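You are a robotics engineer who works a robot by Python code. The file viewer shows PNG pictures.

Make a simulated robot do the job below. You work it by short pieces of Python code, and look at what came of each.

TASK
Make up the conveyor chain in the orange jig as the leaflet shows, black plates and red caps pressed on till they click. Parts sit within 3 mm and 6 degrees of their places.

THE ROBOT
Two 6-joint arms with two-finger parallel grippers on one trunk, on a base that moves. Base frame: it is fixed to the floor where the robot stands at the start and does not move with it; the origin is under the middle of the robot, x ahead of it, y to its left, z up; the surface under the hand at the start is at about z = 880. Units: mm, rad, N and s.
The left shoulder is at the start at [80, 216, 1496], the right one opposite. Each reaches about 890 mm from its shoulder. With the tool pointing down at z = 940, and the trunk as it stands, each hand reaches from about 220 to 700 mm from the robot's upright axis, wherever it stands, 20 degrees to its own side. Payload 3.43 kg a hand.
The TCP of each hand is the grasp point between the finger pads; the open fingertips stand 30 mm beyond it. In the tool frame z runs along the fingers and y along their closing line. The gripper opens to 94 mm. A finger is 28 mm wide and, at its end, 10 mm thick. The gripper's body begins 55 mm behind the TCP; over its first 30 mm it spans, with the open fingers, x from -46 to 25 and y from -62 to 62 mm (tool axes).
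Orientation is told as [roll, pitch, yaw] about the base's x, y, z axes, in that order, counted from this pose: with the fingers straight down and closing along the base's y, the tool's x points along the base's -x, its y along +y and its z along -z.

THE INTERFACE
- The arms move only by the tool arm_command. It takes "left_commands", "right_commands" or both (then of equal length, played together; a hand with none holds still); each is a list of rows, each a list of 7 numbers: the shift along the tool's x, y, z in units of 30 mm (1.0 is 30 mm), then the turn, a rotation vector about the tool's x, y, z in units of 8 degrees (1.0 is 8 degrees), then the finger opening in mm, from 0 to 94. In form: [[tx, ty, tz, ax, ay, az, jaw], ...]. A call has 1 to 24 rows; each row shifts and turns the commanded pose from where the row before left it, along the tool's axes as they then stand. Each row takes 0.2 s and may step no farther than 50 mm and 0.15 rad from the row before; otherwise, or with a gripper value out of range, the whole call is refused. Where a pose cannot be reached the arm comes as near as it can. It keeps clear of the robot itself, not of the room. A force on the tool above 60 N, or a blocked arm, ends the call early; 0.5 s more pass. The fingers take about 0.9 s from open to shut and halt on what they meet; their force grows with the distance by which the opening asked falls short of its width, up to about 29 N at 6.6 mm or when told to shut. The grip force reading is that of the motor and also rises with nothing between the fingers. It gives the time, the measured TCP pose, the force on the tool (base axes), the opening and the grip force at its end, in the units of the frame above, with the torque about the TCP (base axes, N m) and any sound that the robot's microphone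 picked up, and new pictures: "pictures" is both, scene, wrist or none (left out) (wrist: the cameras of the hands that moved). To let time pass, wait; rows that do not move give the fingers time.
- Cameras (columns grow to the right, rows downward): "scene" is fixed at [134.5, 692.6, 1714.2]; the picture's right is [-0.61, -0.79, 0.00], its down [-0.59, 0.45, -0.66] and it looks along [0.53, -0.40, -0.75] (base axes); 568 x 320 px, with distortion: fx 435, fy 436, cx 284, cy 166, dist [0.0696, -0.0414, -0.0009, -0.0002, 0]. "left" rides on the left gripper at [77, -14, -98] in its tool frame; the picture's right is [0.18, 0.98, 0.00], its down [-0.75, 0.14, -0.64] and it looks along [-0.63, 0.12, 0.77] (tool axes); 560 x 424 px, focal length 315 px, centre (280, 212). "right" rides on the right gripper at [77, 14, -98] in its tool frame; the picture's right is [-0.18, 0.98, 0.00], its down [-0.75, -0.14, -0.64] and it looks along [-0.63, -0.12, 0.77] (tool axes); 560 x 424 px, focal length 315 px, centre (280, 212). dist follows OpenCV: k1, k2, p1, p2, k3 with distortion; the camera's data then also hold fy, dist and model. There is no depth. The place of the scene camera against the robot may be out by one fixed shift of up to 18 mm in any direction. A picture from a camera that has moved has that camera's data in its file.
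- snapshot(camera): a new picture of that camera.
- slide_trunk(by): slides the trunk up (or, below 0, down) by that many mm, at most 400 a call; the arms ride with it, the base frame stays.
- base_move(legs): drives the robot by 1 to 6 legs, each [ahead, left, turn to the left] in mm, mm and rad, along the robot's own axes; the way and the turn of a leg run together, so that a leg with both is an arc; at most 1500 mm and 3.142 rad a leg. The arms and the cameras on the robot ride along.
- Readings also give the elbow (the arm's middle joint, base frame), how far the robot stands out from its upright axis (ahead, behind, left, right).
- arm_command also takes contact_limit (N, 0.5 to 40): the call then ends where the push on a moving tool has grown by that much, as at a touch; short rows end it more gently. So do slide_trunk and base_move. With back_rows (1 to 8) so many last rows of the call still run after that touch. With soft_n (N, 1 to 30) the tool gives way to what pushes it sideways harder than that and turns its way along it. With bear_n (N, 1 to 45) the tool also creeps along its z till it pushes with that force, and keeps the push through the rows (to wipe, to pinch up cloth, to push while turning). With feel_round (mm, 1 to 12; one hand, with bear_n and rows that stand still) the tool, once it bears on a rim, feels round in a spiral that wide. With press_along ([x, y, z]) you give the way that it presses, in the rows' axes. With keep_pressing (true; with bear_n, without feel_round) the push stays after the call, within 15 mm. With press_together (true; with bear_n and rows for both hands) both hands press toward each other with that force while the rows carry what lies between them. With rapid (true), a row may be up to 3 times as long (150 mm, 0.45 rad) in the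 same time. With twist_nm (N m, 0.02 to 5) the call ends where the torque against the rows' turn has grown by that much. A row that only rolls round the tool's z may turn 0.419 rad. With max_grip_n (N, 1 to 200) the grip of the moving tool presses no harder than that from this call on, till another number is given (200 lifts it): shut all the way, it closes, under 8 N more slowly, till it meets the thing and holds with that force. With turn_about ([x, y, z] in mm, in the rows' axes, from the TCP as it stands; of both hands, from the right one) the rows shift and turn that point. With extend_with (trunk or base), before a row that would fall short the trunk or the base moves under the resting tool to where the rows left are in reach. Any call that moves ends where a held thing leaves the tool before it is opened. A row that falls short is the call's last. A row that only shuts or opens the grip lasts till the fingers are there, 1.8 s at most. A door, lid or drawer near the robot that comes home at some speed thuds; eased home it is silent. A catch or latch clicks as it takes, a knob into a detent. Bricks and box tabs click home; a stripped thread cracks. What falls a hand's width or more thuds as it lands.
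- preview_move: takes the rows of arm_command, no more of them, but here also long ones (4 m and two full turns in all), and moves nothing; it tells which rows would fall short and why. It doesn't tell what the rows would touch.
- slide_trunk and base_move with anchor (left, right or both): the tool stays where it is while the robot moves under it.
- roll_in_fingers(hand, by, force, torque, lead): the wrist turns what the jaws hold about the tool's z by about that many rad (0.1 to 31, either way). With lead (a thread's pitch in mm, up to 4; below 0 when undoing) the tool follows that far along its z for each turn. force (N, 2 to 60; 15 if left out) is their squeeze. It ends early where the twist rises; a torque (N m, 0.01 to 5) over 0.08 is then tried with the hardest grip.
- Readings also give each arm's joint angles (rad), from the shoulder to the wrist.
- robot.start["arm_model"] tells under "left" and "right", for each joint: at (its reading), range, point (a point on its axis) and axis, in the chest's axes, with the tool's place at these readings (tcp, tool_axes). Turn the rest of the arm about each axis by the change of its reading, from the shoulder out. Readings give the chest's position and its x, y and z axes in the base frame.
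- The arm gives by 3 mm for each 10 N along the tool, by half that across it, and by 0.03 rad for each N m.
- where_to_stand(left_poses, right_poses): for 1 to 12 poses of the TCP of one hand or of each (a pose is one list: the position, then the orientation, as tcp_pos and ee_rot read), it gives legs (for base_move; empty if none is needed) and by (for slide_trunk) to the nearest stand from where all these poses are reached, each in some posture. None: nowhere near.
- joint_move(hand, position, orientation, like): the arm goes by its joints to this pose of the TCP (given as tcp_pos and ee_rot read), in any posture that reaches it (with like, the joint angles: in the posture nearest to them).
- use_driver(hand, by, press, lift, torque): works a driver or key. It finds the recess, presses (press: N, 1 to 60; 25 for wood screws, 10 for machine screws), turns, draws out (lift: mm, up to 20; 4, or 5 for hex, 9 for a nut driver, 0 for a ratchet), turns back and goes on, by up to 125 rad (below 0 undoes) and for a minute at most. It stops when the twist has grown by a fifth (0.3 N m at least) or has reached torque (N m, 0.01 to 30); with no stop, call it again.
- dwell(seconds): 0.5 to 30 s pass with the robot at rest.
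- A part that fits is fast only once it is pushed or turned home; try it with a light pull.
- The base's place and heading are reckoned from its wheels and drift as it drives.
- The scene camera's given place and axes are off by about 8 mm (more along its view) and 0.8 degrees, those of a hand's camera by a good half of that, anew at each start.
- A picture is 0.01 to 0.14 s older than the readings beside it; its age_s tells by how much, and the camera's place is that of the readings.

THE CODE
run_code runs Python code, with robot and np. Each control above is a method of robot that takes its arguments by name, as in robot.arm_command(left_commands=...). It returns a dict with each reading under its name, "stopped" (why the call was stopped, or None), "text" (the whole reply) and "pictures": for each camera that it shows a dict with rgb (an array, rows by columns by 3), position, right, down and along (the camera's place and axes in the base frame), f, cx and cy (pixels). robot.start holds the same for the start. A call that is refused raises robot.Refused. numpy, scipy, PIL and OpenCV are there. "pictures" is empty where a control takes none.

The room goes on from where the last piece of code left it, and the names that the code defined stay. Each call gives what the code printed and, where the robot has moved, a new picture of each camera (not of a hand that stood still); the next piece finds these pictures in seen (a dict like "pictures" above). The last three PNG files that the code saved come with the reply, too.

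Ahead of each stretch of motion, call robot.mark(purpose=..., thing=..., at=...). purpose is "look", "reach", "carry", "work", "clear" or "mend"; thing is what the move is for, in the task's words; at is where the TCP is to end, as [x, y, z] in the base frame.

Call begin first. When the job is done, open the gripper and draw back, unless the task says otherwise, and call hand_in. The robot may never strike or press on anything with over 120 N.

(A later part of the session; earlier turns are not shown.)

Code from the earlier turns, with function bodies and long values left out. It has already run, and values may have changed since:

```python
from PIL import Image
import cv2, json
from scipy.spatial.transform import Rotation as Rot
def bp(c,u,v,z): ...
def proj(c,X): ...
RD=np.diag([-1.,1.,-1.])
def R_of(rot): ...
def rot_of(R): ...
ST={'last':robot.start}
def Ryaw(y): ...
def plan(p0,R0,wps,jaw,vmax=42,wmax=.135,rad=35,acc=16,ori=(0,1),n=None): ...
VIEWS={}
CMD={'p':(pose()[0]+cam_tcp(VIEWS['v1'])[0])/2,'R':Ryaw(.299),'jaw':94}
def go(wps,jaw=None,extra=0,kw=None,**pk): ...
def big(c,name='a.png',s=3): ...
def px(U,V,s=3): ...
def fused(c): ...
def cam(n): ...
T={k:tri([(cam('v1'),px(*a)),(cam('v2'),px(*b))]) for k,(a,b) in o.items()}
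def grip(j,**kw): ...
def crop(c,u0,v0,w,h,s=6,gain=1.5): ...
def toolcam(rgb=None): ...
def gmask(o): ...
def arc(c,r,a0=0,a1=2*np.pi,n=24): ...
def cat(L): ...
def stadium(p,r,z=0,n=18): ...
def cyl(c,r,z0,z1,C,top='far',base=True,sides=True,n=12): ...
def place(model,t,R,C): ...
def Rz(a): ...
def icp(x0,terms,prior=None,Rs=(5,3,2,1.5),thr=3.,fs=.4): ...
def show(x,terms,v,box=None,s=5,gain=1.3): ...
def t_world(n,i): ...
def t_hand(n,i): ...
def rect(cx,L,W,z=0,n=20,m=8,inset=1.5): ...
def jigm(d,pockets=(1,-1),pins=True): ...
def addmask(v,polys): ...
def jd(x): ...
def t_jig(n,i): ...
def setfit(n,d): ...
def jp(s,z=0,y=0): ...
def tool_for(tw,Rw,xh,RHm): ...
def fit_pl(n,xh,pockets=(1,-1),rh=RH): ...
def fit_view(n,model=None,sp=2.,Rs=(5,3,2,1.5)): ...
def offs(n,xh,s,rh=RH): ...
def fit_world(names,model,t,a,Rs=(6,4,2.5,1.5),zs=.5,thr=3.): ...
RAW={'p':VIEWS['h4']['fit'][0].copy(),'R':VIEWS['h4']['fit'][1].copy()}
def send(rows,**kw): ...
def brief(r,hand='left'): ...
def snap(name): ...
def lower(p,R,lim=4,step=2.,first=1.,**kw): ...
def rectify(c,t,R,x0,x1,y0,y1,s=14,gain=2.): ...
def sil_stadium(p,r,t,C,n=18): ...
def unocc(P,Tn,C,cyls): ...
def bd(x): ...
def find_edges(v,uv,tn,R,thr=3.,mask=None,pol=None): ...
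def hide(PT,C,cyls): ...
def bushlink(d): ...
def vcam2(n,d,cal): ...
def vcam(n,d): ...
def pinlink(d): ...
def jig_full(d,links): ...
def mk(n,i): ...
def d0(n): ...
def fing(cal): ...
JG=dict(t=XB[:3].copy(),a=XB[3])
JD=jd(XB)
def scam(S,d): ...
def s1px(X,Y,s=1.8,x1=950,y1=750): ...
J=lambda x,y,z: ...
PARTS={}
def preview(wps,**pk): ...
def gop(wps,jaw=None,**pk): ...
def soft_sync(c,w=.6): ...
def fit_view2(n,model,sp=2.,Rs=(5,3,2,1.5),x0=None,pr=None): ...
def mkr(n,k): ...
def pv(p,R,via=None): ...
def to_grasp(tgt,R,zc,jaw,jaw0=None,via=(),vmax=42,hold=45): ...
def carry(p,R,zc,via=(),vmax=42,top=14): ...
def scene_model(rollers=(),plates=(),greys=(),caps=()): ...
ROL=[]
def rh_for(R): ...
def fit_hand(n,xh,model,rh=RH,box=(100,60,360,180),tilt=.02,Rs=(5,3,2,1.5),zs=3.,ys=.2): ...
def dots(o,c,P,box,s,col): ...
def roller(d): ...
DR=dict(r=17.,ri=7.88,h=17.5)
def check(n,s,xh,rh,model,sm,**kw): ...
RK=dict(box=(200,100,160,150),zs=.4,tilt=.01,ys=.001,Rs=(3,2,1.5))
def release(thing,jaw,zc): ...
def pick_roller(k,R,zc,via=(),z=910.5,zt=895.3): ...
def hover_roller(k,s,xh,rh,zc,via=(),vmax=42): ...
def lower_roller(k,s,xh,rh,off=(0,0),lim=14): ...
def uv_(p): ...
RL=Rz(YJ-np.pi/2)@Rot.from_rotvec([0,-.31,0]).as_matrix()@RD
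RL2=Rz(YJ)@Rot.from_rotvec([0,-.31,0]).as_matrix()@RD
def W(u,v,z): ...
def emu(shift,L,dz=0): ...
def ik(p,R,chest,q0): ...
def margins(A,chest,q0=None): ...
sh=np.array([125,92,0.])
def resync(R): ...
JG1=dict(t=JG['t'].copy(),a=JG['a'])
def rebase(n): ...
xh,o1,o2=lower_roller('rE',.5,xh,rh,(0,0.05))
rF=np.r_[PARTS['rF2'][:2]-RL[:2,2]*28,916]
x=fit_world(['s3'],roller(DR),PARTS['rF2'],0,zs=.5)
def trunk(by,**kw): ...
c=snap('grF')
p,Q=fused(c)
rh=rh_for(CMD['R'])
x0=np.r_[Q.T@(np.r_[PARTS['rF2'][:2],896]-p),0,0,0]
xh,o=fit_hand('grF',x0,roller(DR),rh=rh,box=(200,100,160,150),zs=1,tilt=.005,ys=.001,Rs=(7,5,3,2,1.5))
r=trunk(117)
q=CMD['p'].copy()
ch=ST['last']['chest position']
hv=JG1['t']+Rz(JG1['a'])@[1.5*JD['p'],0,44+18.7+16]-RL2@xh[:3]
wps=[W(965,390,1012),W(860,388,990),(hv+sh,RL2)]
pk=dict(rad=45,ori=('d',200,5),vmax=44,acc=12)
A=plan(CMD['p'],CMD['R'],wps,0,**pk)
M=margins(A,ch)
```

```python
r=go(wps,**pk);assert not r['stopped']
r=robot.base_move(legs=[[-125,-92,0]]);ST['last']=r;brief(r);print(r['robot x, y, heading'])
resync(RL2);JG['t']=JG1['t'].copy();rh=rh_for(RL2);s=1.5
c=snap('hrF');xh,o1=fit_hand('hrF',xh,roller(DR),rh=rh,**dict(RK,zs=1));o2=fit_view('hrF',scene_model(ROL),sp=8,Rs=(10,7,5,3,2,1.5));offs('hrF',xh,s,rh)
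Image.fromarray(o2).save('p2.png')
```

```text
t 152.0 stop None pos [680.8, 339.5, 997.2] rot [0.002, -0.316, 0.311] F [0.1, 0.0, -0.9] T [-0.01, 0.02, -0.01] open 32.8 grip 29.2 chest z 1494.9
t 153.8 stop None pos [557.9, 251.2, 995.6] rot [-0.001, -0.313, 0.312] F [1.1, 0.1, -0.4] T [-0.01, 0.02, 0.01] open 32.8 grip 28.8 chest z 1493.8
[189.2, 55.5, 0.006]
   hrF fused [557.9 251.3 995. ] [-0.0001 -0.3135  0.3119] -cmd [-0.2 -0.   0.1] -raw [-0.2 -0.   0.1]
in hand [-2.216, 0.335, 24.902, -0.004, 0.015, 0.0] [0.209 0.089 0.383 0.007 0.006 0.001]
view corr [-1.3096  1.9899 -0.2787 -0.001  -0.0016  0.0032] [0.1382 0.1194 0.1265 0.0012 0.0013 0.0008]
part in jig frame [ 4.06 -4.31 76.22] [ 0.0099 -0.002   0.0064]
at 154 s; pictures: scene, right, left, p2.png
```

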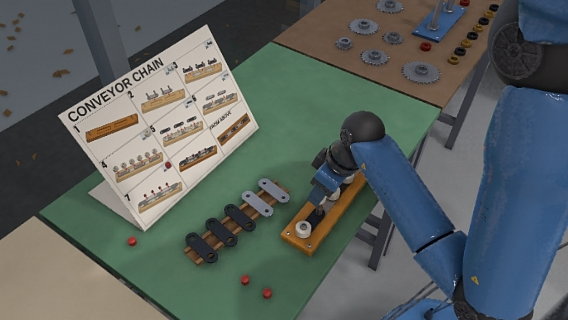

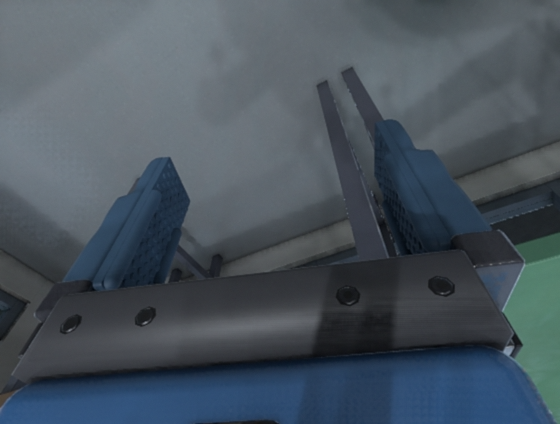

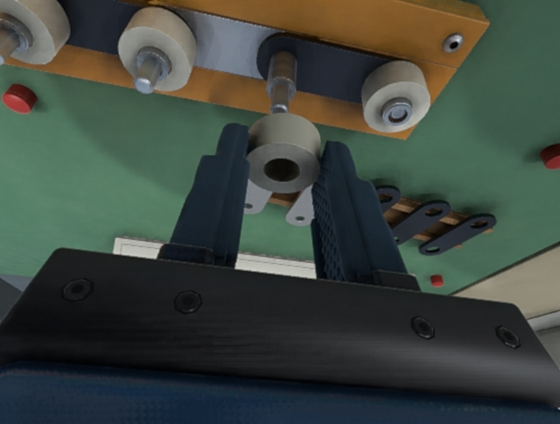

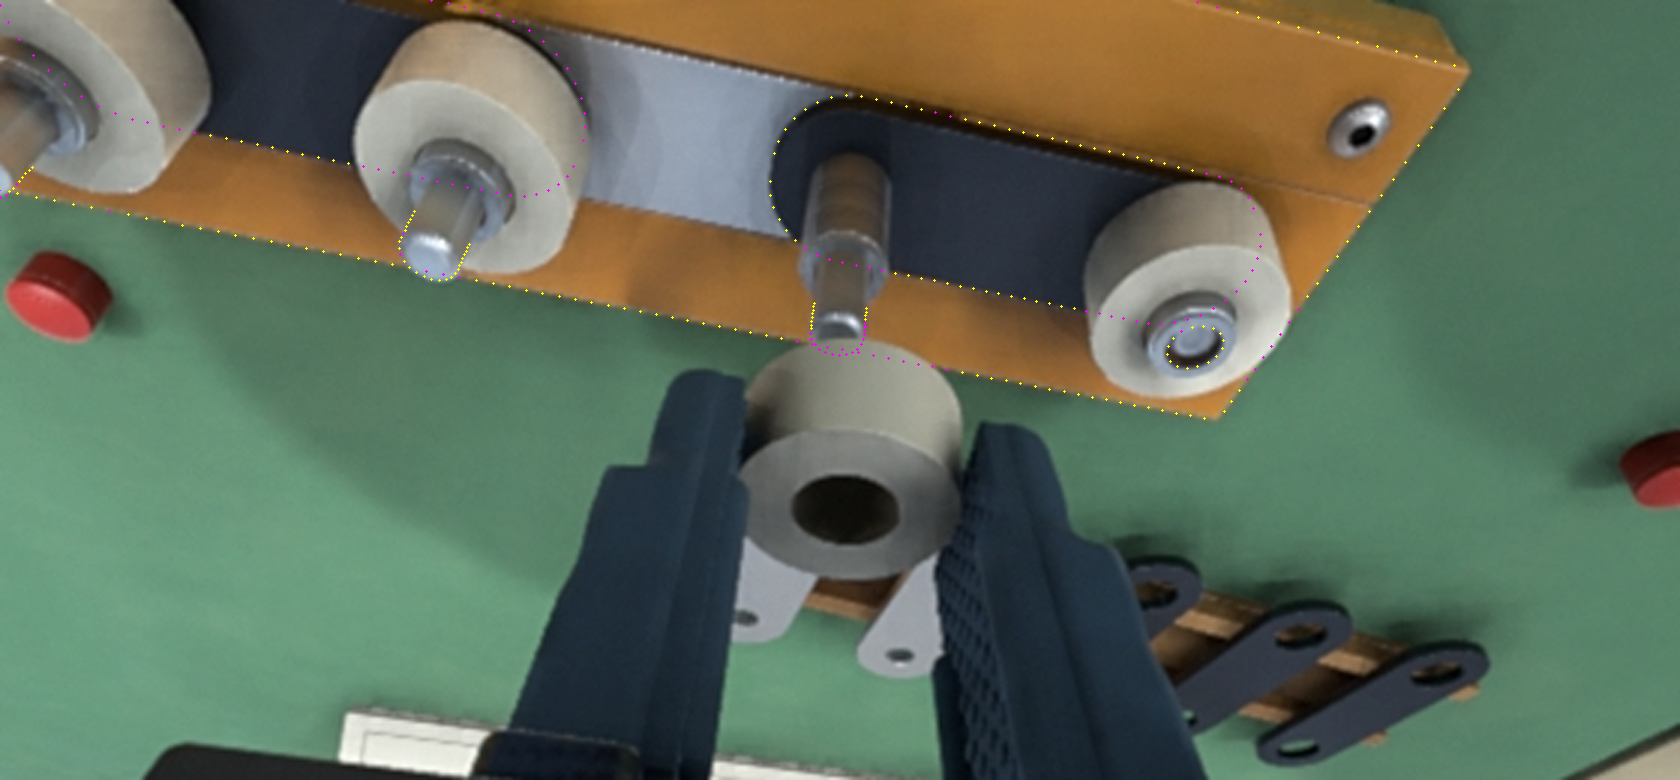

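```python
CMD['p']=VIEWS['hrF']['fit'][0].copy()
R=CMD['R'];p=jp(1.5,22.6,-.1)-R@xh[:3]
r=lower(p,R,14,step=4,first=6)
xh,o1,o2=check('drF',1.5,xh,rh,roller(DR),scene_model(ROL),**RK)
# rack plates from the earlier pictures
def plate(d,black=True):
    def f(C):
        L=[sil_stadium(d['p'],d['r'],d['t'],C) if black else stadium(d['p'],d['r'])]
        for s in(1,-1):
            c=np.array([s*d['p']/2,0,0.]);P,Tn=arc(c,d['rh'],n=24)
            if black: P[:,2]=np.where(((C[:2]-P[:,:2])*(c[:2]-P[:,:2])).sum(1)>0,-d['t'],0)
            L.append((P,Tn))
        return cat(L)
    return f
DP=dict(p=JD['p'],r=14.85,t=4.7,rh=7.6);DG=dict(p=JD['p'],r=15.2,t=4.7,rh=4.7)
for n in('v1','v2','v6'): VIEWS[n].pop('mask',None)
g1=(T['g1n']+T['g1f'])/2;g2=(T['g2n']+T['g2f'])/2;a=np.arctan2(*(T['g1f']-T['g1n'])[[1,0]])
PL={}
for i,k in enumerate(['G1','G2','B1','B2','B3']):
    t=g1+(g2-g1)*i;t[2]=894.3
    PL[k]=fit_world(['v1','v2']+(['v6'] if k=='B3' else []),plate(DG,False) if k[0]=='G' else plate(DP),t,a,Rs=(8,6,4,2.5,1.5),zs=.7)
Image.fromarray(show(PL['B3'],fit_world.terms,VIEWS['v6'],(200,180,180,110),7)).save('p1.png')
```

```text
t 156.9 stop None pos [553.2, 244.9, 942.2] rot [0.003, -0.317, 0.312] F [0.3, 1.6, -1.7] T [0.05, -0.03, 0.0] open 32.8 grip 29.2 chest z 1495.5
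   drF fused [553.  244.5 943. ] [ 0.0032 -0.3158  0.3119] -cmd [-0.9 -3.6  1.9] -raw [-2.5 -1.7  1.7]
in hand [-1.966, 0.567, 24.911, 0.004, -0.001, -0.0] [0.165 0.114 0.311 0.007 0.006 0.001]
view corr [-0.4141  2.1047 -1.2557 -0.0012 -0.0003  0.0025] [0.0775 0.0782 0.103  0.0012 0.0014 0.0009]
part in jig frame [-0.72  1.76 23.2 ] [-0.0065  0.002   0.0042]
world [682.455 289.577 894.23    0.155] [0.143 0.052 0.262 0.002]
world [674.164 343.806 894.263   0.154] [0.092 0.086 0.227 0.002]
world [666.022 398.483 893.707   0.157] [0.099 0.165 0.267 0.003]
world [657.421 452.711 893.784   0.167] [0.112 0.263 0.289 0.004]
world [648.267 505.642 894.69    0.145] [0.126 0.087 0.092 0.004]
at 157 s; pictures: scene, left, p1.png
```

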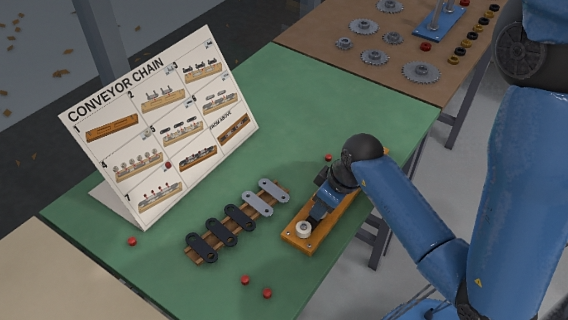

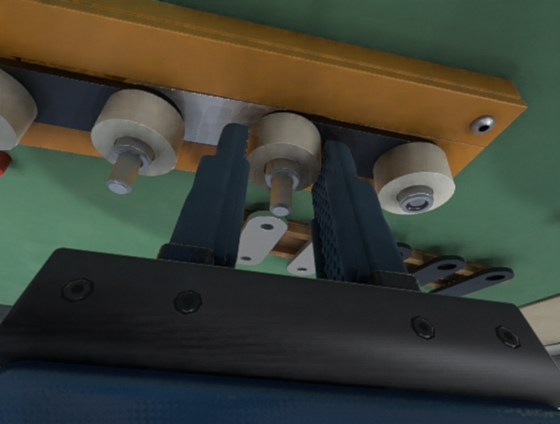

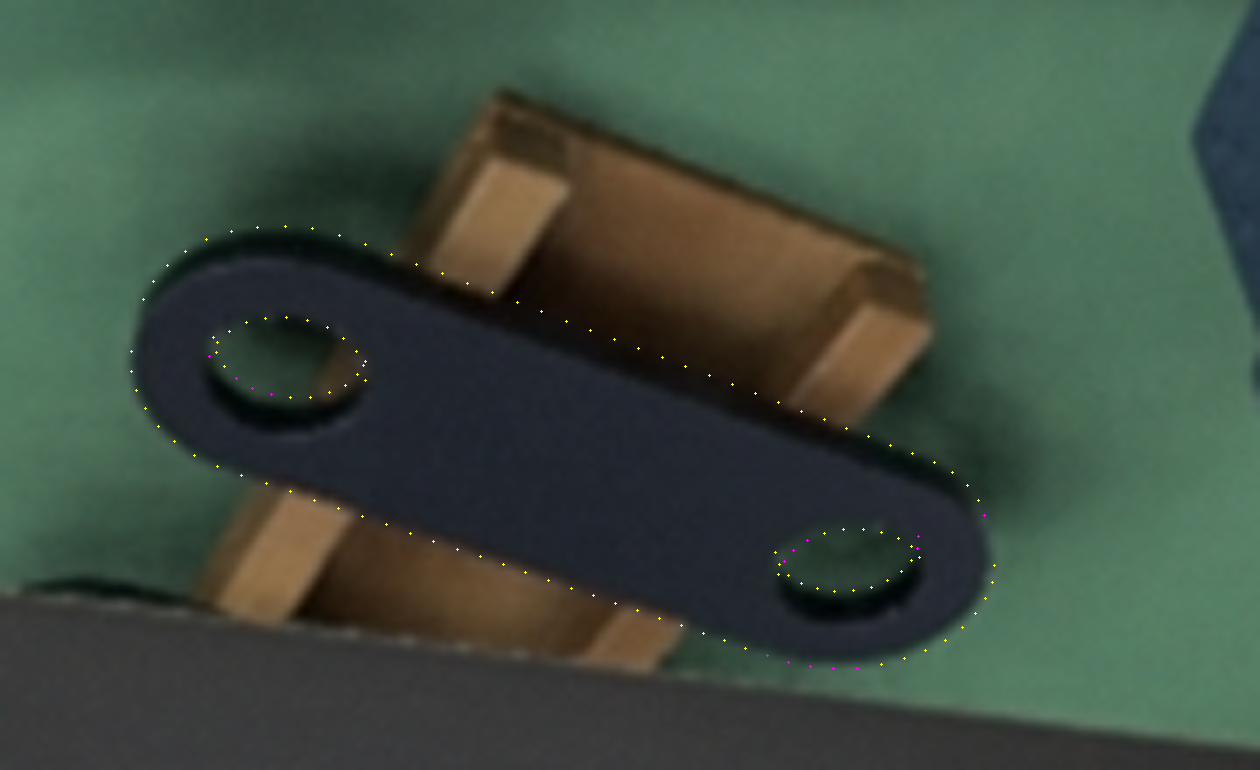

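```python
c=cam('v2')
for nm,qs in dict(near_rail=[(1125,190),(1115,225)],far_rail=[(1040,368),(1030,395)]).items():
    print(nm,[((bp(c,*px(*q),889.5)-PL['G2'][:3])@[np.cos(.155),np.sin(.155),0]).round(1) for q in qs])
JG['t']=JG['t']+[.5,-.7,0];JG['a']-=.002;YJ=JG['a']-np.pi/2
CMD['p']=fused(VIEWS['drF'])[0]*.7+CMD['p']*.3
release('last roller',48,985);ROL.append(1.5)
t=PL['B1'];robot.mark(purpose='reach',thing='first black plate',at=[float(t[0]),float(t[1]),921])
p=CMD['p'].copy()
gop([[p[0],p[1],992],[t[0]-8,t[1]-8,985],([t[0],t[1],950],Ryaw(t[3]))],jaw=lambda a:48 if a<.3 else 44,rad=25,ori=('d',45,10),vmax=36,acc=12)
c=snap('p1')
for k in('G1','G2','B1','B2','B3'):
    x=fit_world(['p1'],plate(DG,False) if k[0]=='G' else plate(DP),PL[k][:3],PL[k][3],Rs=(6,4,2.5,1.5),zs=.4);print('  ',k,(x-PL[k]).round(3))
    if k=='B1': xP=x;Image.fromarray(show(x,fit_world.terms,c,(130,0,300,230),5)).save('p1.png')
```

```text
near_rail [np.float64(-24.1), np.float64(-17.2)]
far_rail [np.float64(16.8), np.float64(23.7)]
t 157.6 stop None pos [553.2, 244.9, 941.9] rot [0.005, -0.317, 0.312] F [-0.1, -0.3, 0.3] T [0.0, 0.0, -0.01] open 47.6 grip 0.2 chest z 1495.5
t 160.0 stop None pos [666.3, 397.9, 953.7] rot [0.0, -0.009, 0.156] F [-0.3, -0.1, 1.0] T [-0.01, 0.02, -0.02] open 43.3 grip 0.0 chest z 1495.5
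   p1 fused [665.4 397.9 953.3] [ 0.0003 -0.0095  0.1563] -cmd [-0.6 -0.5  3.3] -raw [-2.9 -1.1  4.4]
world [683.296 287.753 894.179   0.109] [0.282 0.187 0.327 0.003]
   G1 [ 0.841 -1.824 -0.05  -0.046]
world [675.328 341.147 893.968   0.15 ] [0.113 0.098 0.278 0.002]
   G2 [ 1.164 -2.659 -0.295 -0.004]
world [667.128 395.788 893.738   0.15 ] [0.126 0.062 0.232 0.002]
   B1 [ 1.106 -2.695  0.03  -0.008]
world [658.751 450.339 893.785   0.145] [0.102 0.229 0.355 0.005]
   B2 [ 1.33  -2.372  0.    -0.022]
world [650.488 505.13  893.914   0.152] [0.097 0.222 0.245 0.003]
   B3 [ 2.221 -0.512 -0.776  0.006]
at 160 s; pictures: scene, left, p1.png
```

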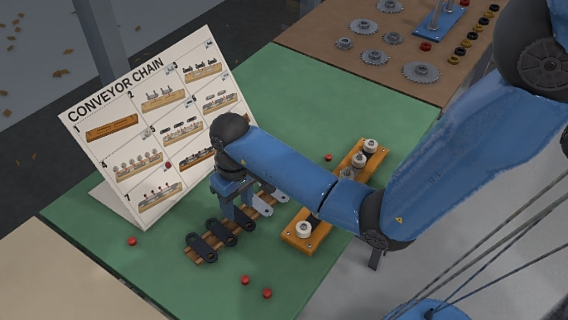

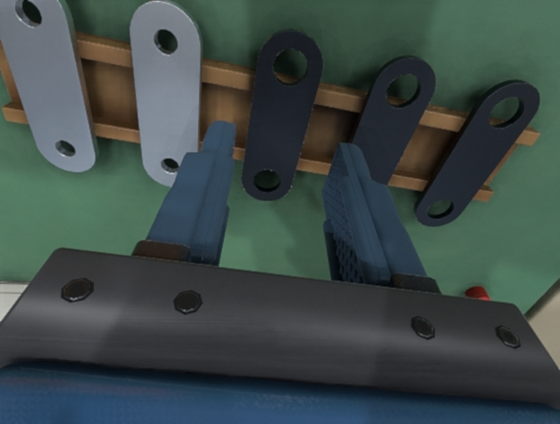

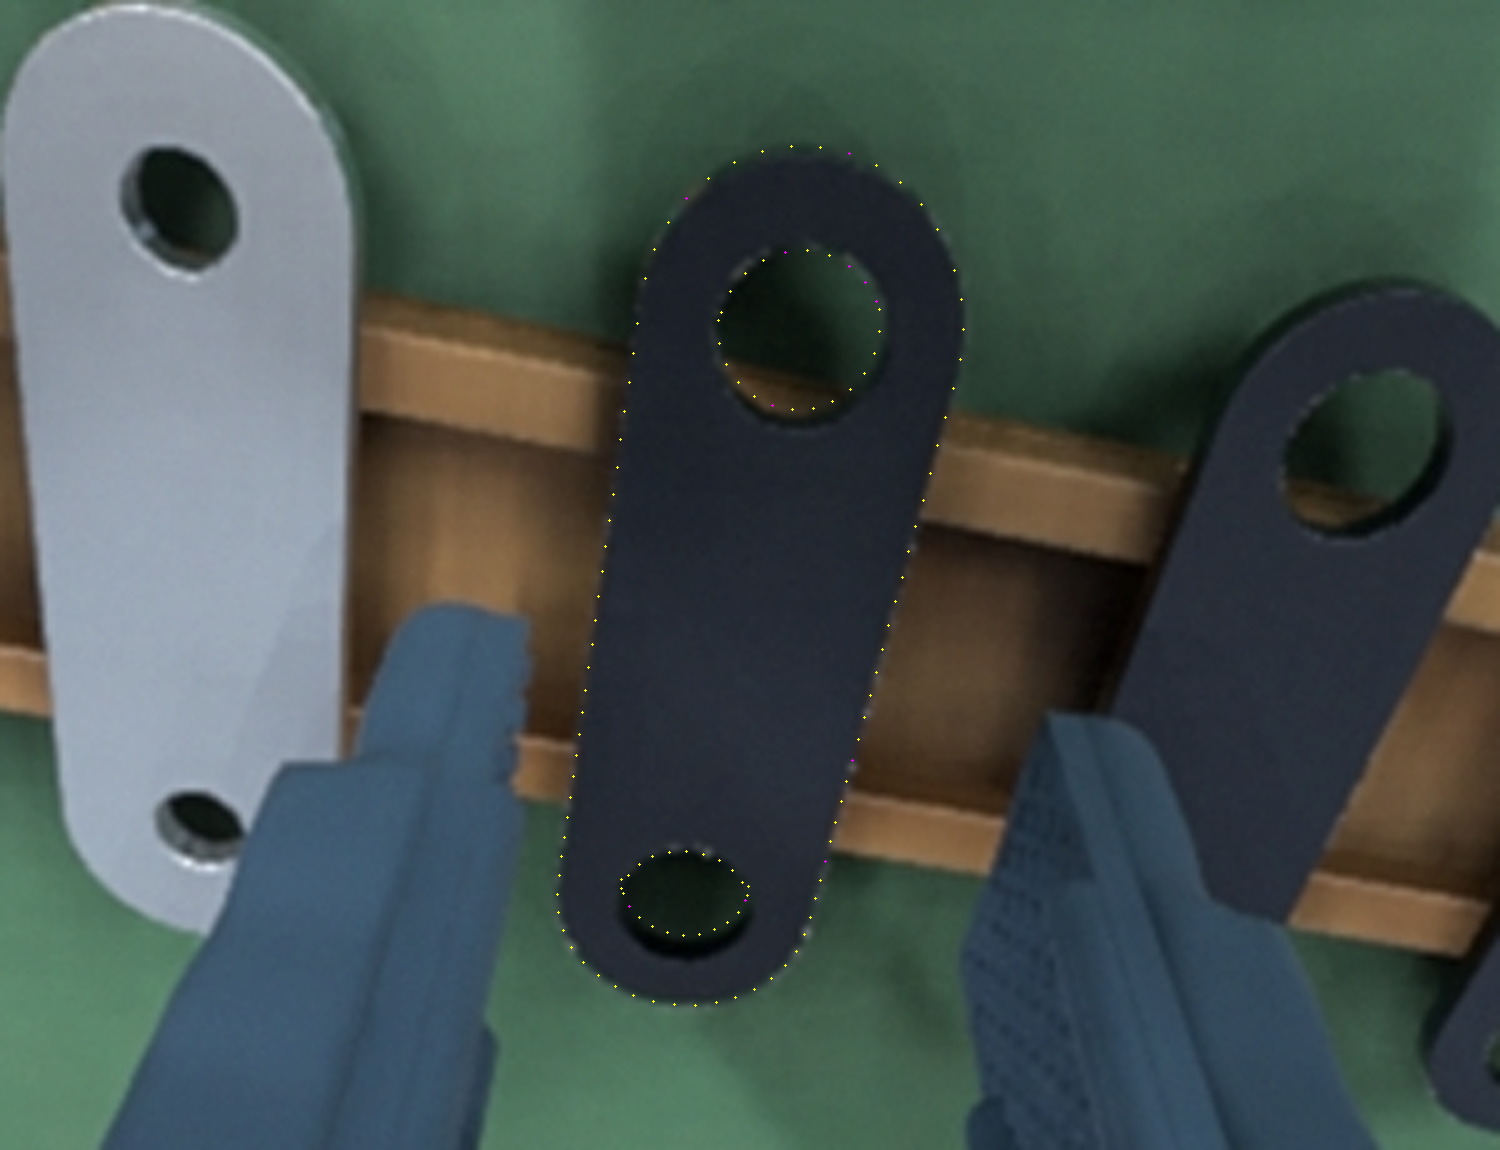

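```python
PL['B1']=xP
for k,t in dict(G2=(675.3,341.15),B2=(658.8,450.3),B3=(650.5,505.0),G1=(683.5,286.7)).items(): PL[k]=np.r_[t,893.9,.15]
soft_sync(c,.8);CMD['R']=R_of([0,-.006,.156])
go([([xP[0],xP[1],921],Ryaw(.15))],vmax=14,acc=8)
r=grip(0);assert 26<r['left_opening']<32
c=snap('gB1');p,Q=fused(c);soft_sync(c,.4)
x0=np.r_[Q.T@(xP[:3]-p),0,0,0];x0[1]=.3
PK_=dict(rh=RD,box=(200,40,160,210),zs=1,tilt=.02)
xh,o0=fit_hand('gB1',x0,plate(DP),**PK_)
RJ=lambda:Rz(JG['a']+np.pi)
def plate_target(s,z,xh,y=0,x=0): return tool_for(jp(s,z,y)+Rz(JG['a'])@[x,0,0],RJ(),np.r_[xh[:3],0,0,xh[5]],RD)
p,R=plate_target(-2,44+4.7+6,xh);print(p,rot_of(R))
robot.mark(purpose='carry',thing='first black plate',at=[float(p[0]),float(p[1]),951])
q=CMD['p'].copy()
gop([[q[0],q[1],985],[650,120,995],p+[0,0,14],(p,R)],rad=25,ori=('d',25,15),vmax=42,acc=11)
c=snap('hB1');xh,o1=fit_hand('hB1',xh,plate(DP),**PK_);big(c,'p2.png',3)
Image.fromarray(np.hstack([o0,o1])).save('p1.png')
```

```text
t 161.1 stop None pos [667.6, 395.4, 922.0] rot [0.003, 0.001, 0.15] F [1.3, 1.2, 4.0] T [-0.03, -0.07, -0.01] open 43.6 grip 0.0 chest z 1495.1
t 162.0 stop None pos [668.0, 394.9, 922.0] rot [0.005, -0.001, 0.148] F [0.0, -1.0, 5.5] T [-0.09, -0.08, -0.02] open 29.5 grip 28.7 chest z 1495.0
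   gB1 fused [667.8 394.5 921.9] [ 0.0039 -0.0031  0.1482] -cmd [ 0.7 -1.3  0.9] -raw [-1.8 -2.3  4.7]
in hand [1.197, 0.316, 28.25, 0.009, 0.006, 0.005] [0.126 0.093 0.35  0.014 0.007 0.003]
[631.39061483  36.7531525  978.4794285 ] [ 0.          0.         -1.25751379]
t 165.7 stop None pos [630.2, 36.2, 974.7] rot [0.002, 0.003, -1.257] F [0.0, -1.4, -1.1] T [0.01, 0.01, 0.01] open 29.5 grip 29.0 chest z 1494.8
   hB1 fused [630.4  36.1 975.1] [ 0.0019  0.0013 -1.2568] -cmd [-1.  -0.6 -3.3] -raw [-4.1 -2.1  0.2]
in hand [1.02, 0.333, 28.879, -0.011, 0.003, 0.006] [0.118 0.119 0.411 0.016 0.008 0.003]
at 166 s; pictures: scene, left, p2.png, p1.png
```

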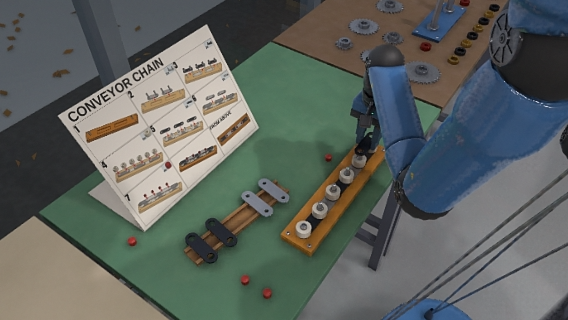

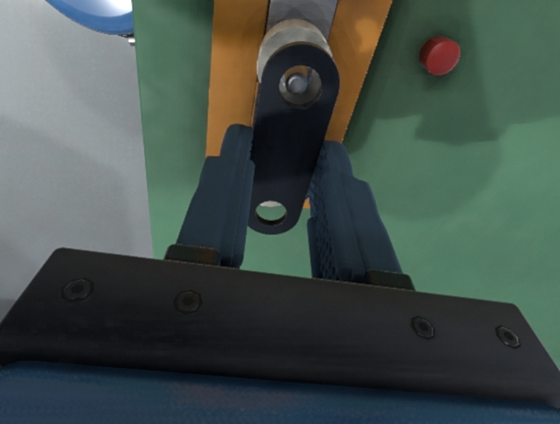

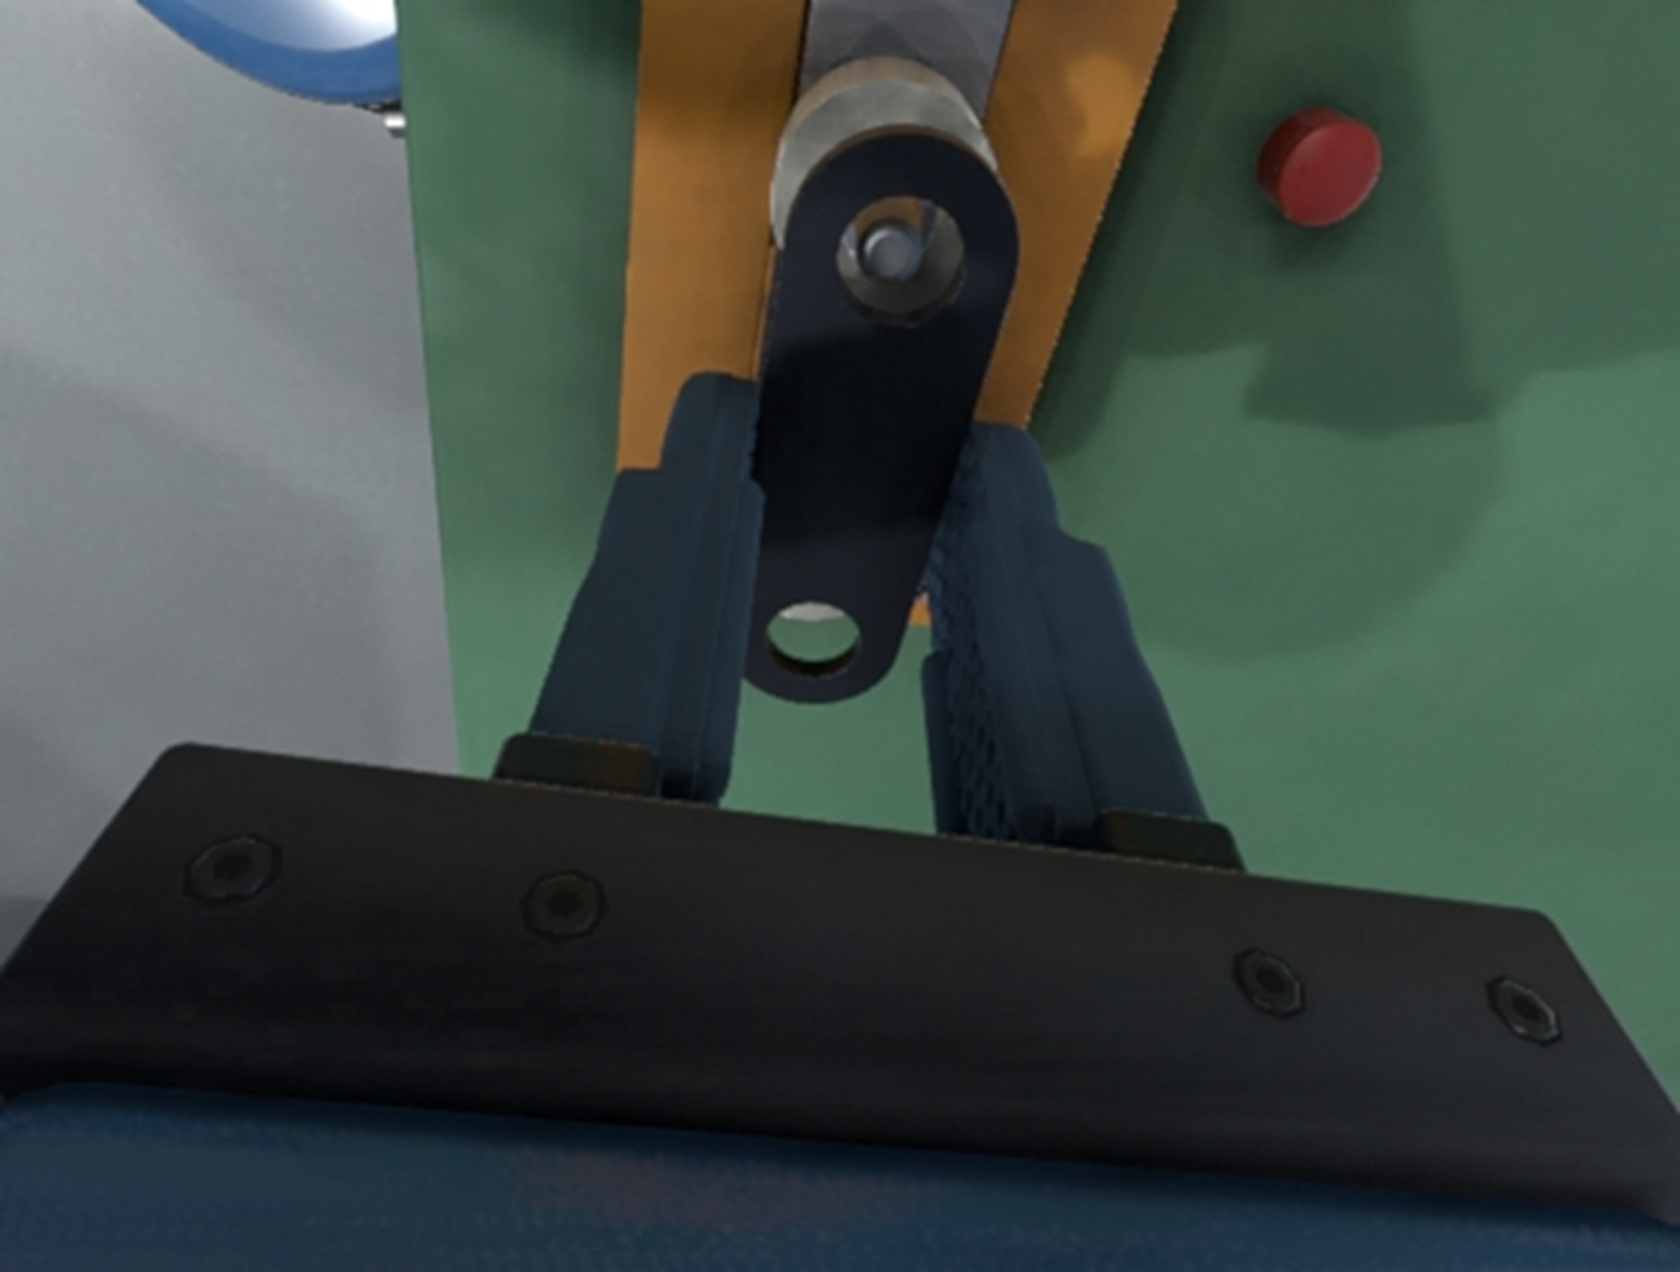

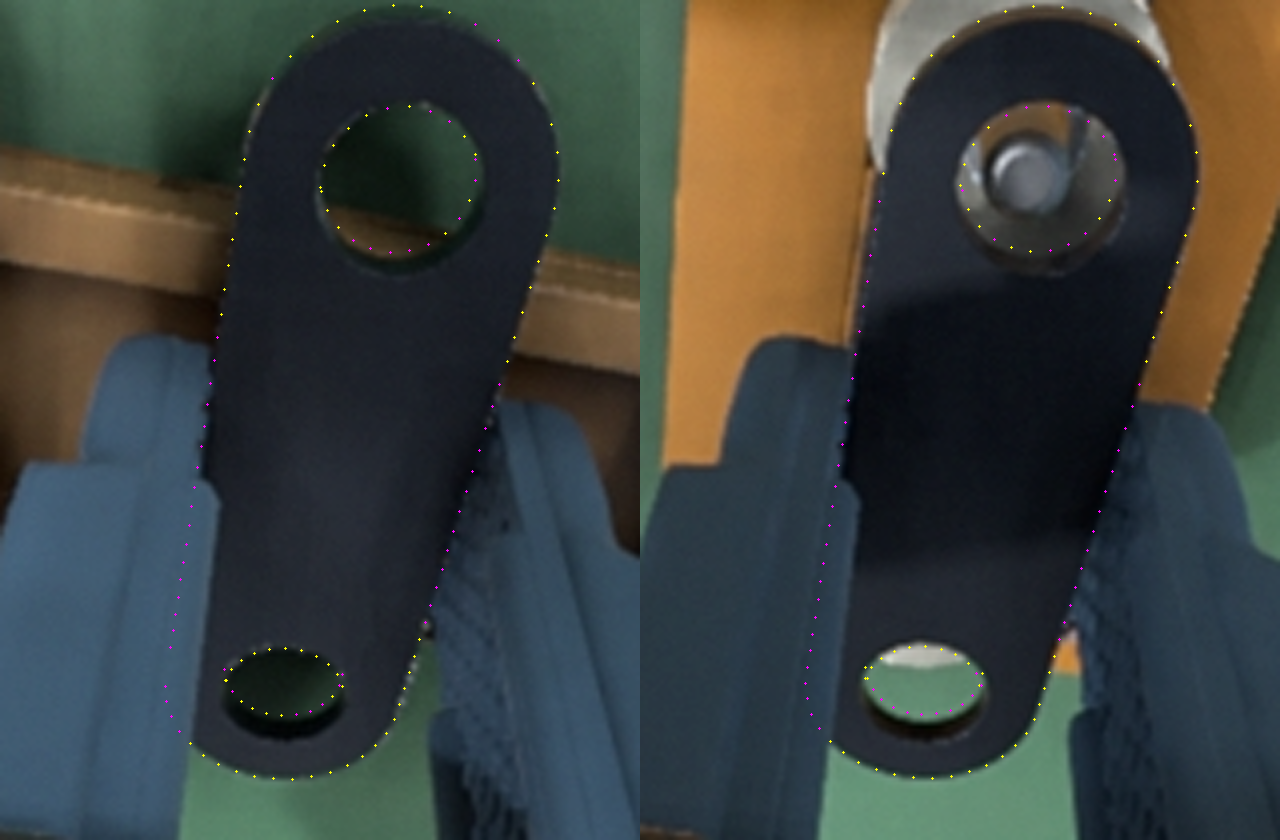

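```python
c=toolcam()
for n in('gB1','hB1'): VIEWS[n].pop('mask',None)
terms=[(VIEWS[n],lambda x:(c,*place(plate(dict(p=JD['p'],r=x[6],t=x[7],rh=x[8])),x[:3],Rot.from_rotvec(x[3:6]).as_matrix()@RD,c['position']))) for n in('gB1','hB1')]
x=icp(np.r_[xh,14.85,4.5,8.2],terms,prior=lambda x:np.r_[x[3:5]/.02,(x[7]-4.4)/.4],Rs=(3,2,1.5));print(x.round(3),icp.sd.round(3));DP=dict(p=JD['p'],r=x[6],t=x[7],rh=x[8]);xh=x[:6]
def plate_mask(n,xh,d):
    v=VIEWS[n];c=toolcam();R=Rot.from_rotvec(xh[3:]).as_matrix()@RD;m=np.zeros((424,560),np.uint8)
    P=np.vstack([stadium(d['p'],d['r'],z)[0] for z in(0,-d['t'])])@R.T+xh[:3]
    cv2.fillConvexPoly(m,cv2.convexHull(np.round(proj(c,P)).astype(np.int32)),1)
    for s in(1,-1):
        h=np.ones_like(m)
        for z in(0,-d['t']):
            k=np.zeros_like(m);cv2.fillConvexPoly(k,np.round(proj(c,arc([s*d['p']/2,0,z],d['rh'])[0]@R.T+xh[:3])).astype(np.int32),1);h&=k
        m[h>0]=0
    v['mask']=cv2.dilate(m,np.ones((5,5),np.uint8))|gmask(v['open'])
def scene_model(rollers=(),plates=(),greys=(),caps=()):
    def f(C):
        d=JD;p=d['p']
        pins=[(s*p,0,4.35,0,44) for s in(-1.5,-.5,.5,1.5)];bush=[(s*p,0,7.5,0,29.2) for s in np.arange(-2.5,3)]
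        rol=[(s*p,0,17,4.7,23.5) for s in rollers];cp=[(s*p,0,7.5,34,46.5) for s in caps]
        bp_=[((s+e)*p,0,15,24.4,29.2) for s in plates for e in np.linspace(-.5,.5,8)];gp=[((s+e)*p,0,15,29.3,34) for s in greys for e in np.linspace(-.5,.5,8)]
        L=[hide(rect(0,d['L'],d['W'],0,110,24),C,pins+bush+rol+bp_+gp+cp)]
        for s in(-1.5,-.5,.5,1.5):
            if s not in caps: L.append(cyl(np.array([s*p,-.1]),4.35,37,43.3,C,base=False))
        for s in(-2.5,2.5): L.append(arc([s*p,0,29.2],4.7,n=16))
        for s in rollers:
            if not any(abs(s-q)<.6 for q in plates): L.append(hide(cyl(np.array([s*p,0]),17,6,23.3,C,top='all',n=14),C,pins+bush+bp_+gp))
        for s in(-2,0,2):
            if s in plates:
                P,Tn=sil_stadium(p,14.85,4.4,C-[s*p,0,29.2]);L.append(hide((P+[s*p,0,29.2],Tn),C,pins+gp+cp))
            else:
                P,Tn=sil_stadium(p,14.85,4.7,C-[s*p,0,4.7]);L.append(hide((P+[s*p,0,4.7],Tn),C,pins+bush+rol+bp_+gp))
        for s in greys:
            P,Tn=stadium(p,15.2,33.9);L.append(hide((P+[s*p,0,0],Tn),C,pins+cp))
        return cat(L)
    return f
BP=[];GP=[];CP=[]
def offs_p(n,xh,s):
    p,R=VIEWS[n]['fit'];Rw=R@Rot.from_rotvec(xh[3:]).as_matrix()@RD;Jm=Rz(JG['a'])
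    o=Jm.T@(p+R@xh[:3]-jp(s));rv=Rot.from_matrix(Jm.T@Rw@Rz(np.pi)).as_rotvec();print('plate in jig frame',o.round(2),rv.round(4));return o,rv
plate_mask('hB1',xh,DP);o2=fit_view('hB1',scene_model(ROL,BP));offs_p('hB1',xh,-2)
Image.fromarray(o2).save('p2.png')
```

```text
[ 1.229  0.308 28.501 -0.006  0.003  0.005 14.827  4.073  8.006] [0.256 0.089 0.656 0.011 0.007 0.002 0.107 0.229 0.062]
view corr [ 1.8415  1.1775 -0.1459  0.0014 -0.0019  0.0005] [0.1387 0.1352 0.2576 0.0017 0.0015 0.0016]
plate in jig frame [ 0.38 -1.05 50.97] [-0.0099 -0.0052  0.0013]
at 166 s; pictures: p2.png
```

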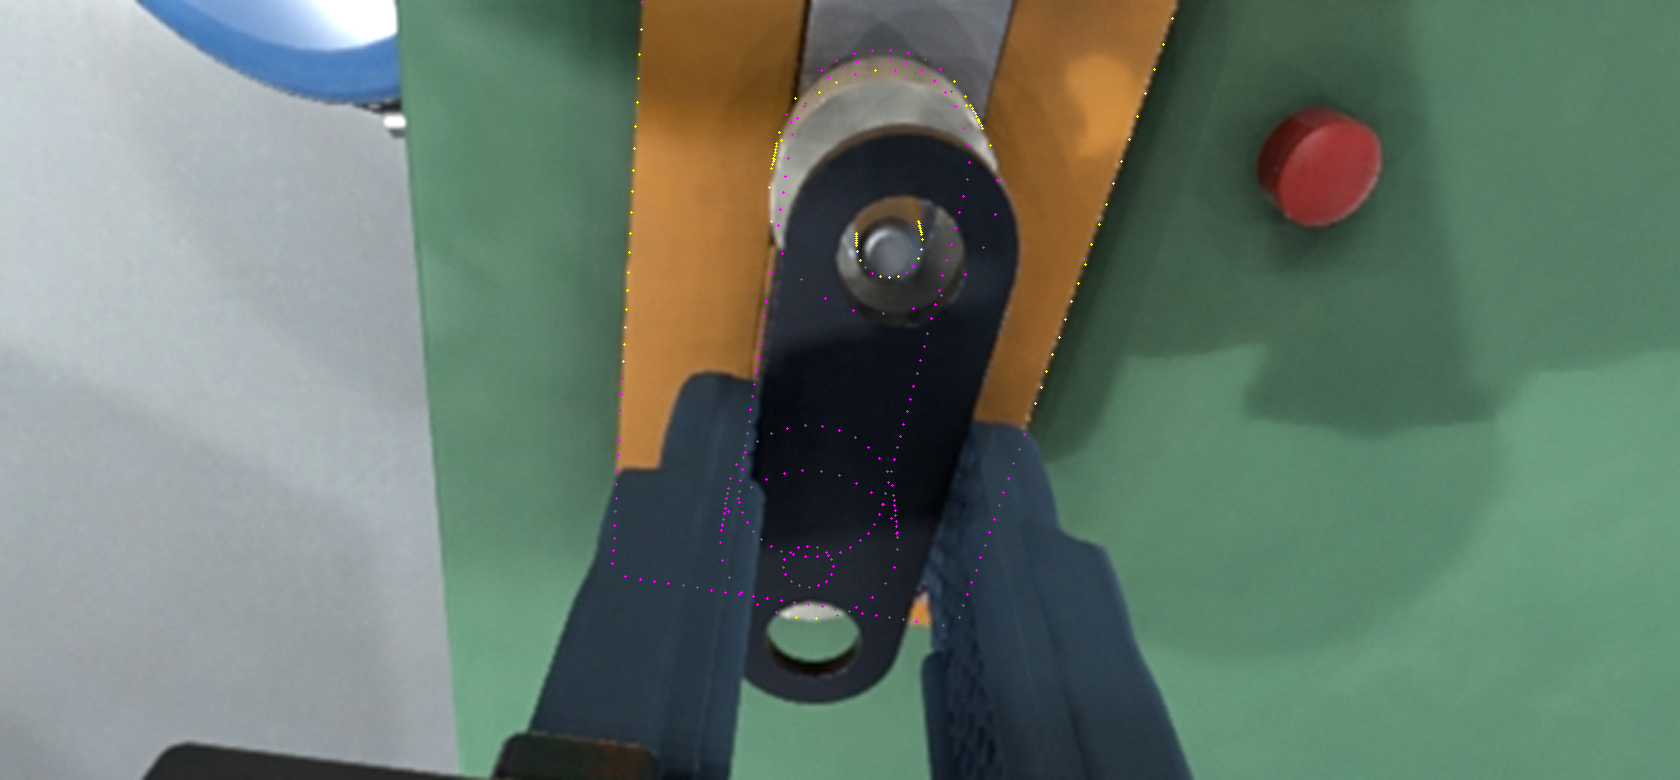

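```python
soft_sync(VIEWS['hB1'],1.)
p,R=plate_target(-2,29.2+4.1+1.2,xh,y=.2)
r=lower(p,R,6,step=4,first=3)
def look_plate(n,s,xh,d=None,black=True):
    d=d or DP;c=snap(n);xh,o=fit_hand(n,xh,plate(d,black),**dict(PK_,Rs=(3,2,1.5)));plate_mask(n,xh,d);o2=fit_view(n,scene_model(ROL,BP,GP));offs_p(n,xh,s)
    Image.fromarray(np.hstack([crop(c,250,45,100,100,8,1.8),crop(c,225,160,100,100,8,1.8)])).save('p1.png');return xh,o2
xh,o2=look_plate('iB1',-2,xh);Image.fromarray(o2).save('p2.png')
```

```text
t 167.0 stop None pos [630.1, 36.4, 958.7] rot [0.002, 0.003, -1.257] F [-0.3, 0.6, -0.6] T [0.01, 0.0, 0.01] open 29.5 grip 29.5 chest z 1494.8
   iB1 fused [630.8  36.4 958.7] [ 0.0023  0.0009 -1.256 ] -cmd [-0.4 -0.3  0.1] -raw [-2.5 -1.2  0.2]
in hand [1.029, 0.434, 28.88, 0.007, -0.001, 0.005] [0.14  0.095 0.355 0.014 0.006 0.002]
view corr [ 1.1878  1.7925  0.055   0.0013 -0.0021  0.0006] [0.1142 0.1194 0.2357 0.0016 0.0016 0.0015]
plate in jig frame [ 1.05 -1.29 34.32] [ 0.0028 -0.0007  0.0024]
at 167 s; pictures: scene, left, p1.png, p2.png
```

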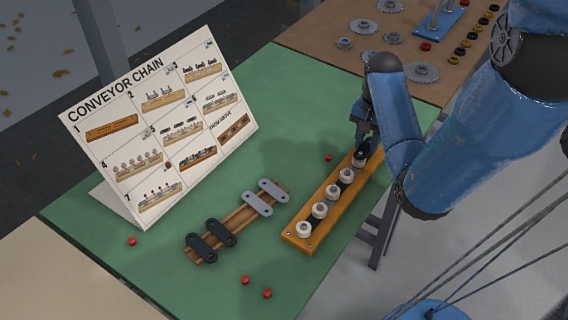

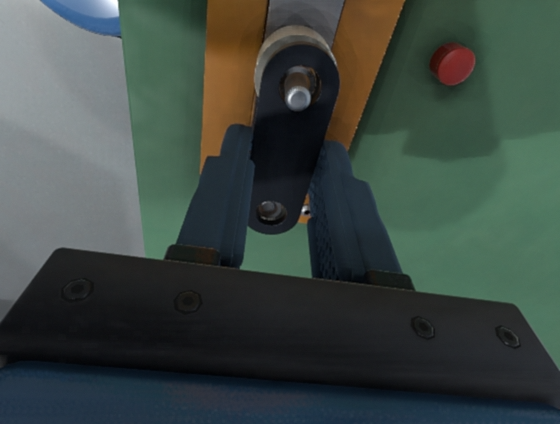

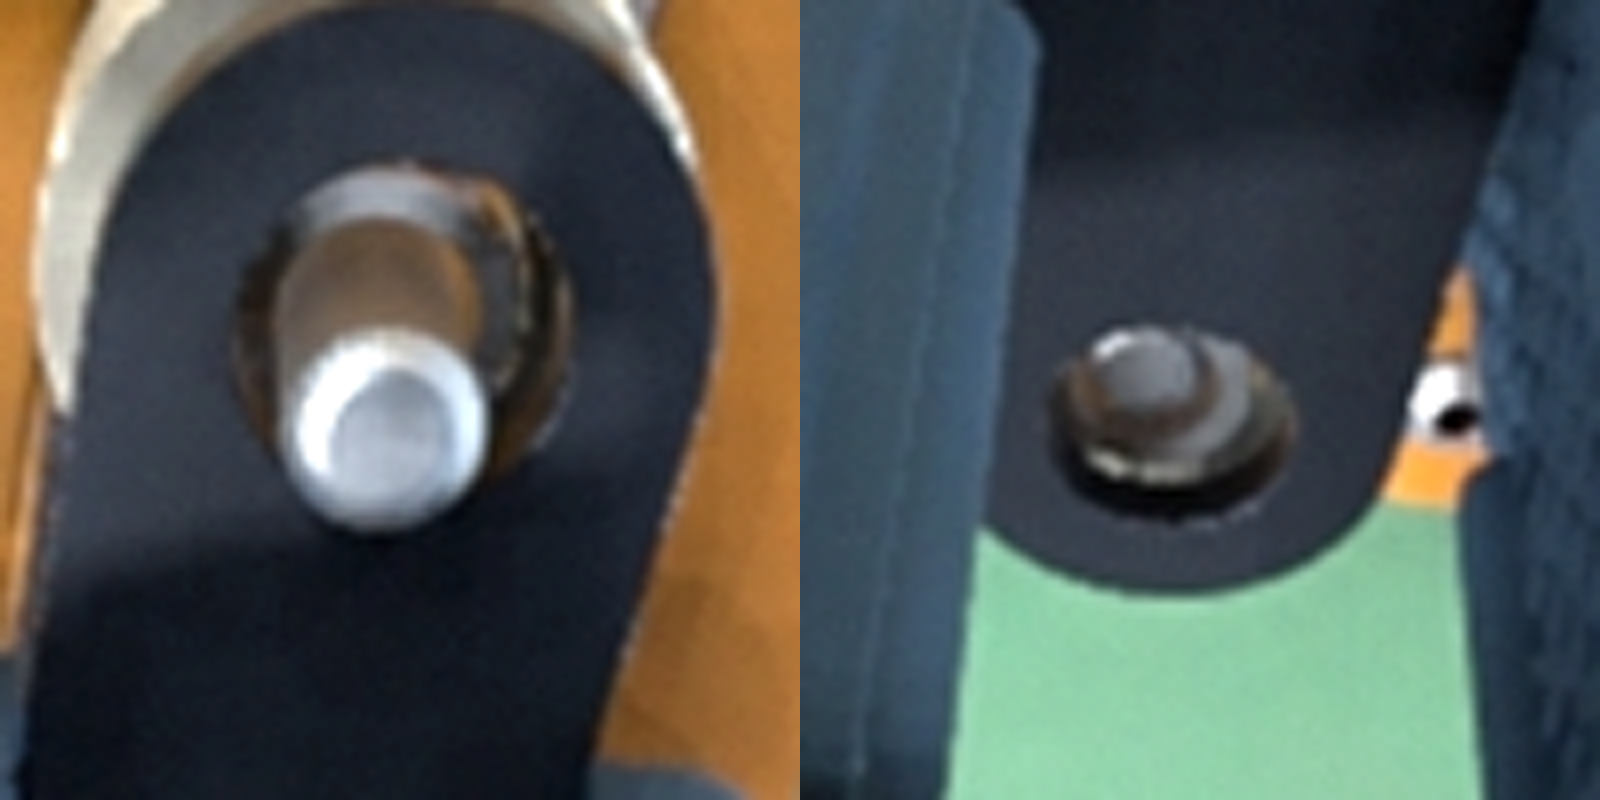

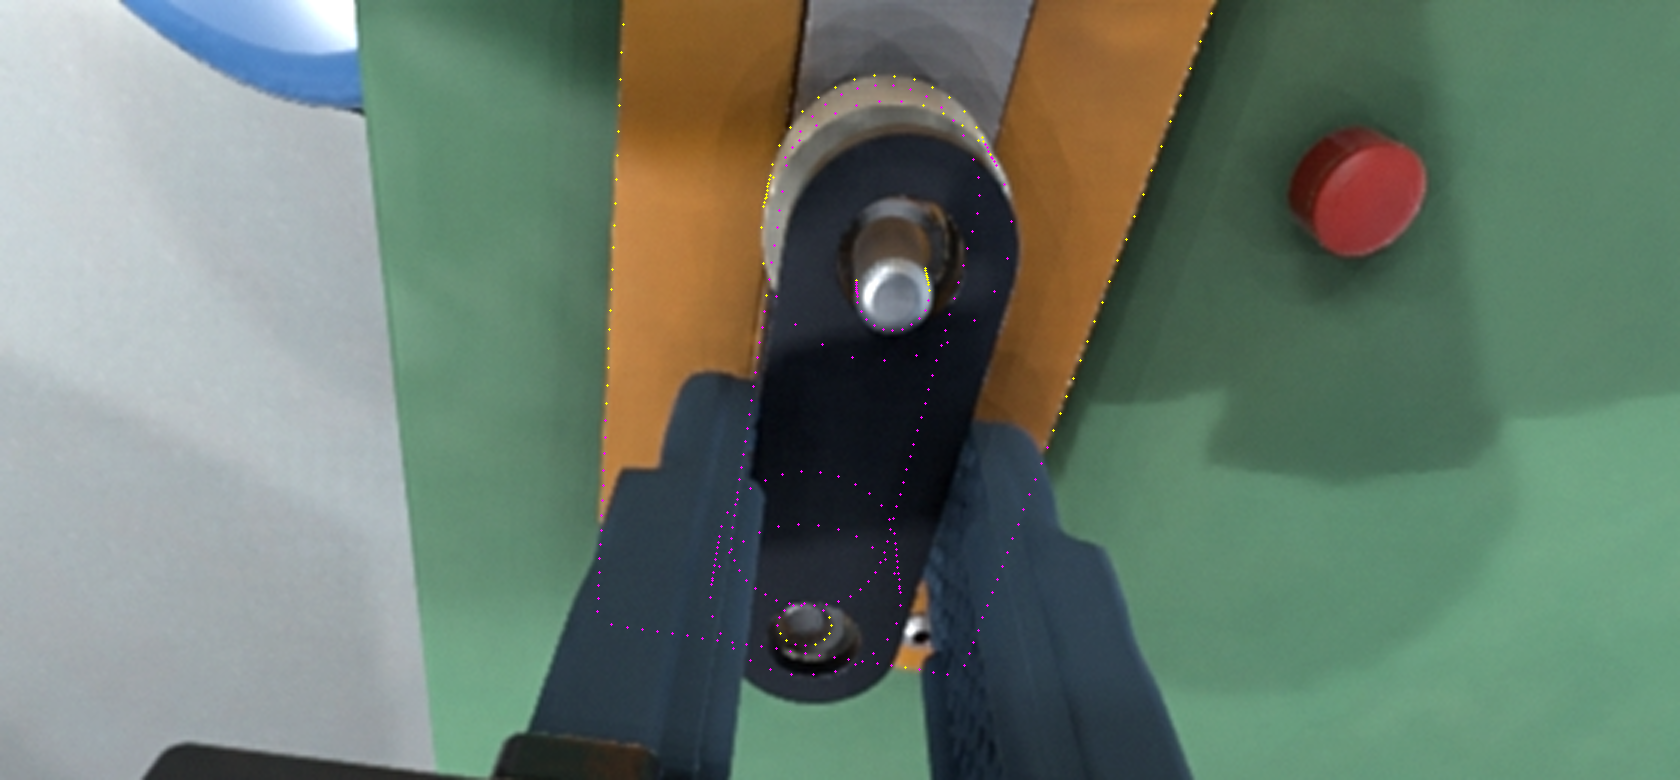

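```python
soft_sync(VIEWS['iB1'],1.)
p,R=plate_target(-2,27,xh,y=.3,x=.1)
r=lower(p,R,12,step=1.5,first=0.3)
xh,o2=look_plate('jB1',-2,xh)
```

```text
t 168.6 stop None pos [628.9, 34.7, 953.5] rot [0.004, -0.001, -1.256] F [1.0, -0.2, 3.4] T [-0.05, 0.0, 0.0] open 29.5 grip 28.9 chest z 1495.0
   jB1 fused [629.   34.9 953.2] [ 0.0044 -0.0022 -1.2561] -cmd [-1.9 -2.   1.7] -raw [-3.2 -1.4  2. ]
in hand [0.525, 0.57, 29.183, 0.003, 0.004, 0.008] [0.143 0.104 0.385 0.015 0.007 0.002]
view corr [ 0.6498  1.1398 -0.7541  0.0002 -0.0002 -0.0001] [0.1557 0.1315 0.4391 0.0017 0.0017 0.0017]
plate in jig frame [-0.91  1.52 27.69] [-0.0012 -0.0024 -0.001 ]
at 169 s; pictures: scene, left, p1.png
```

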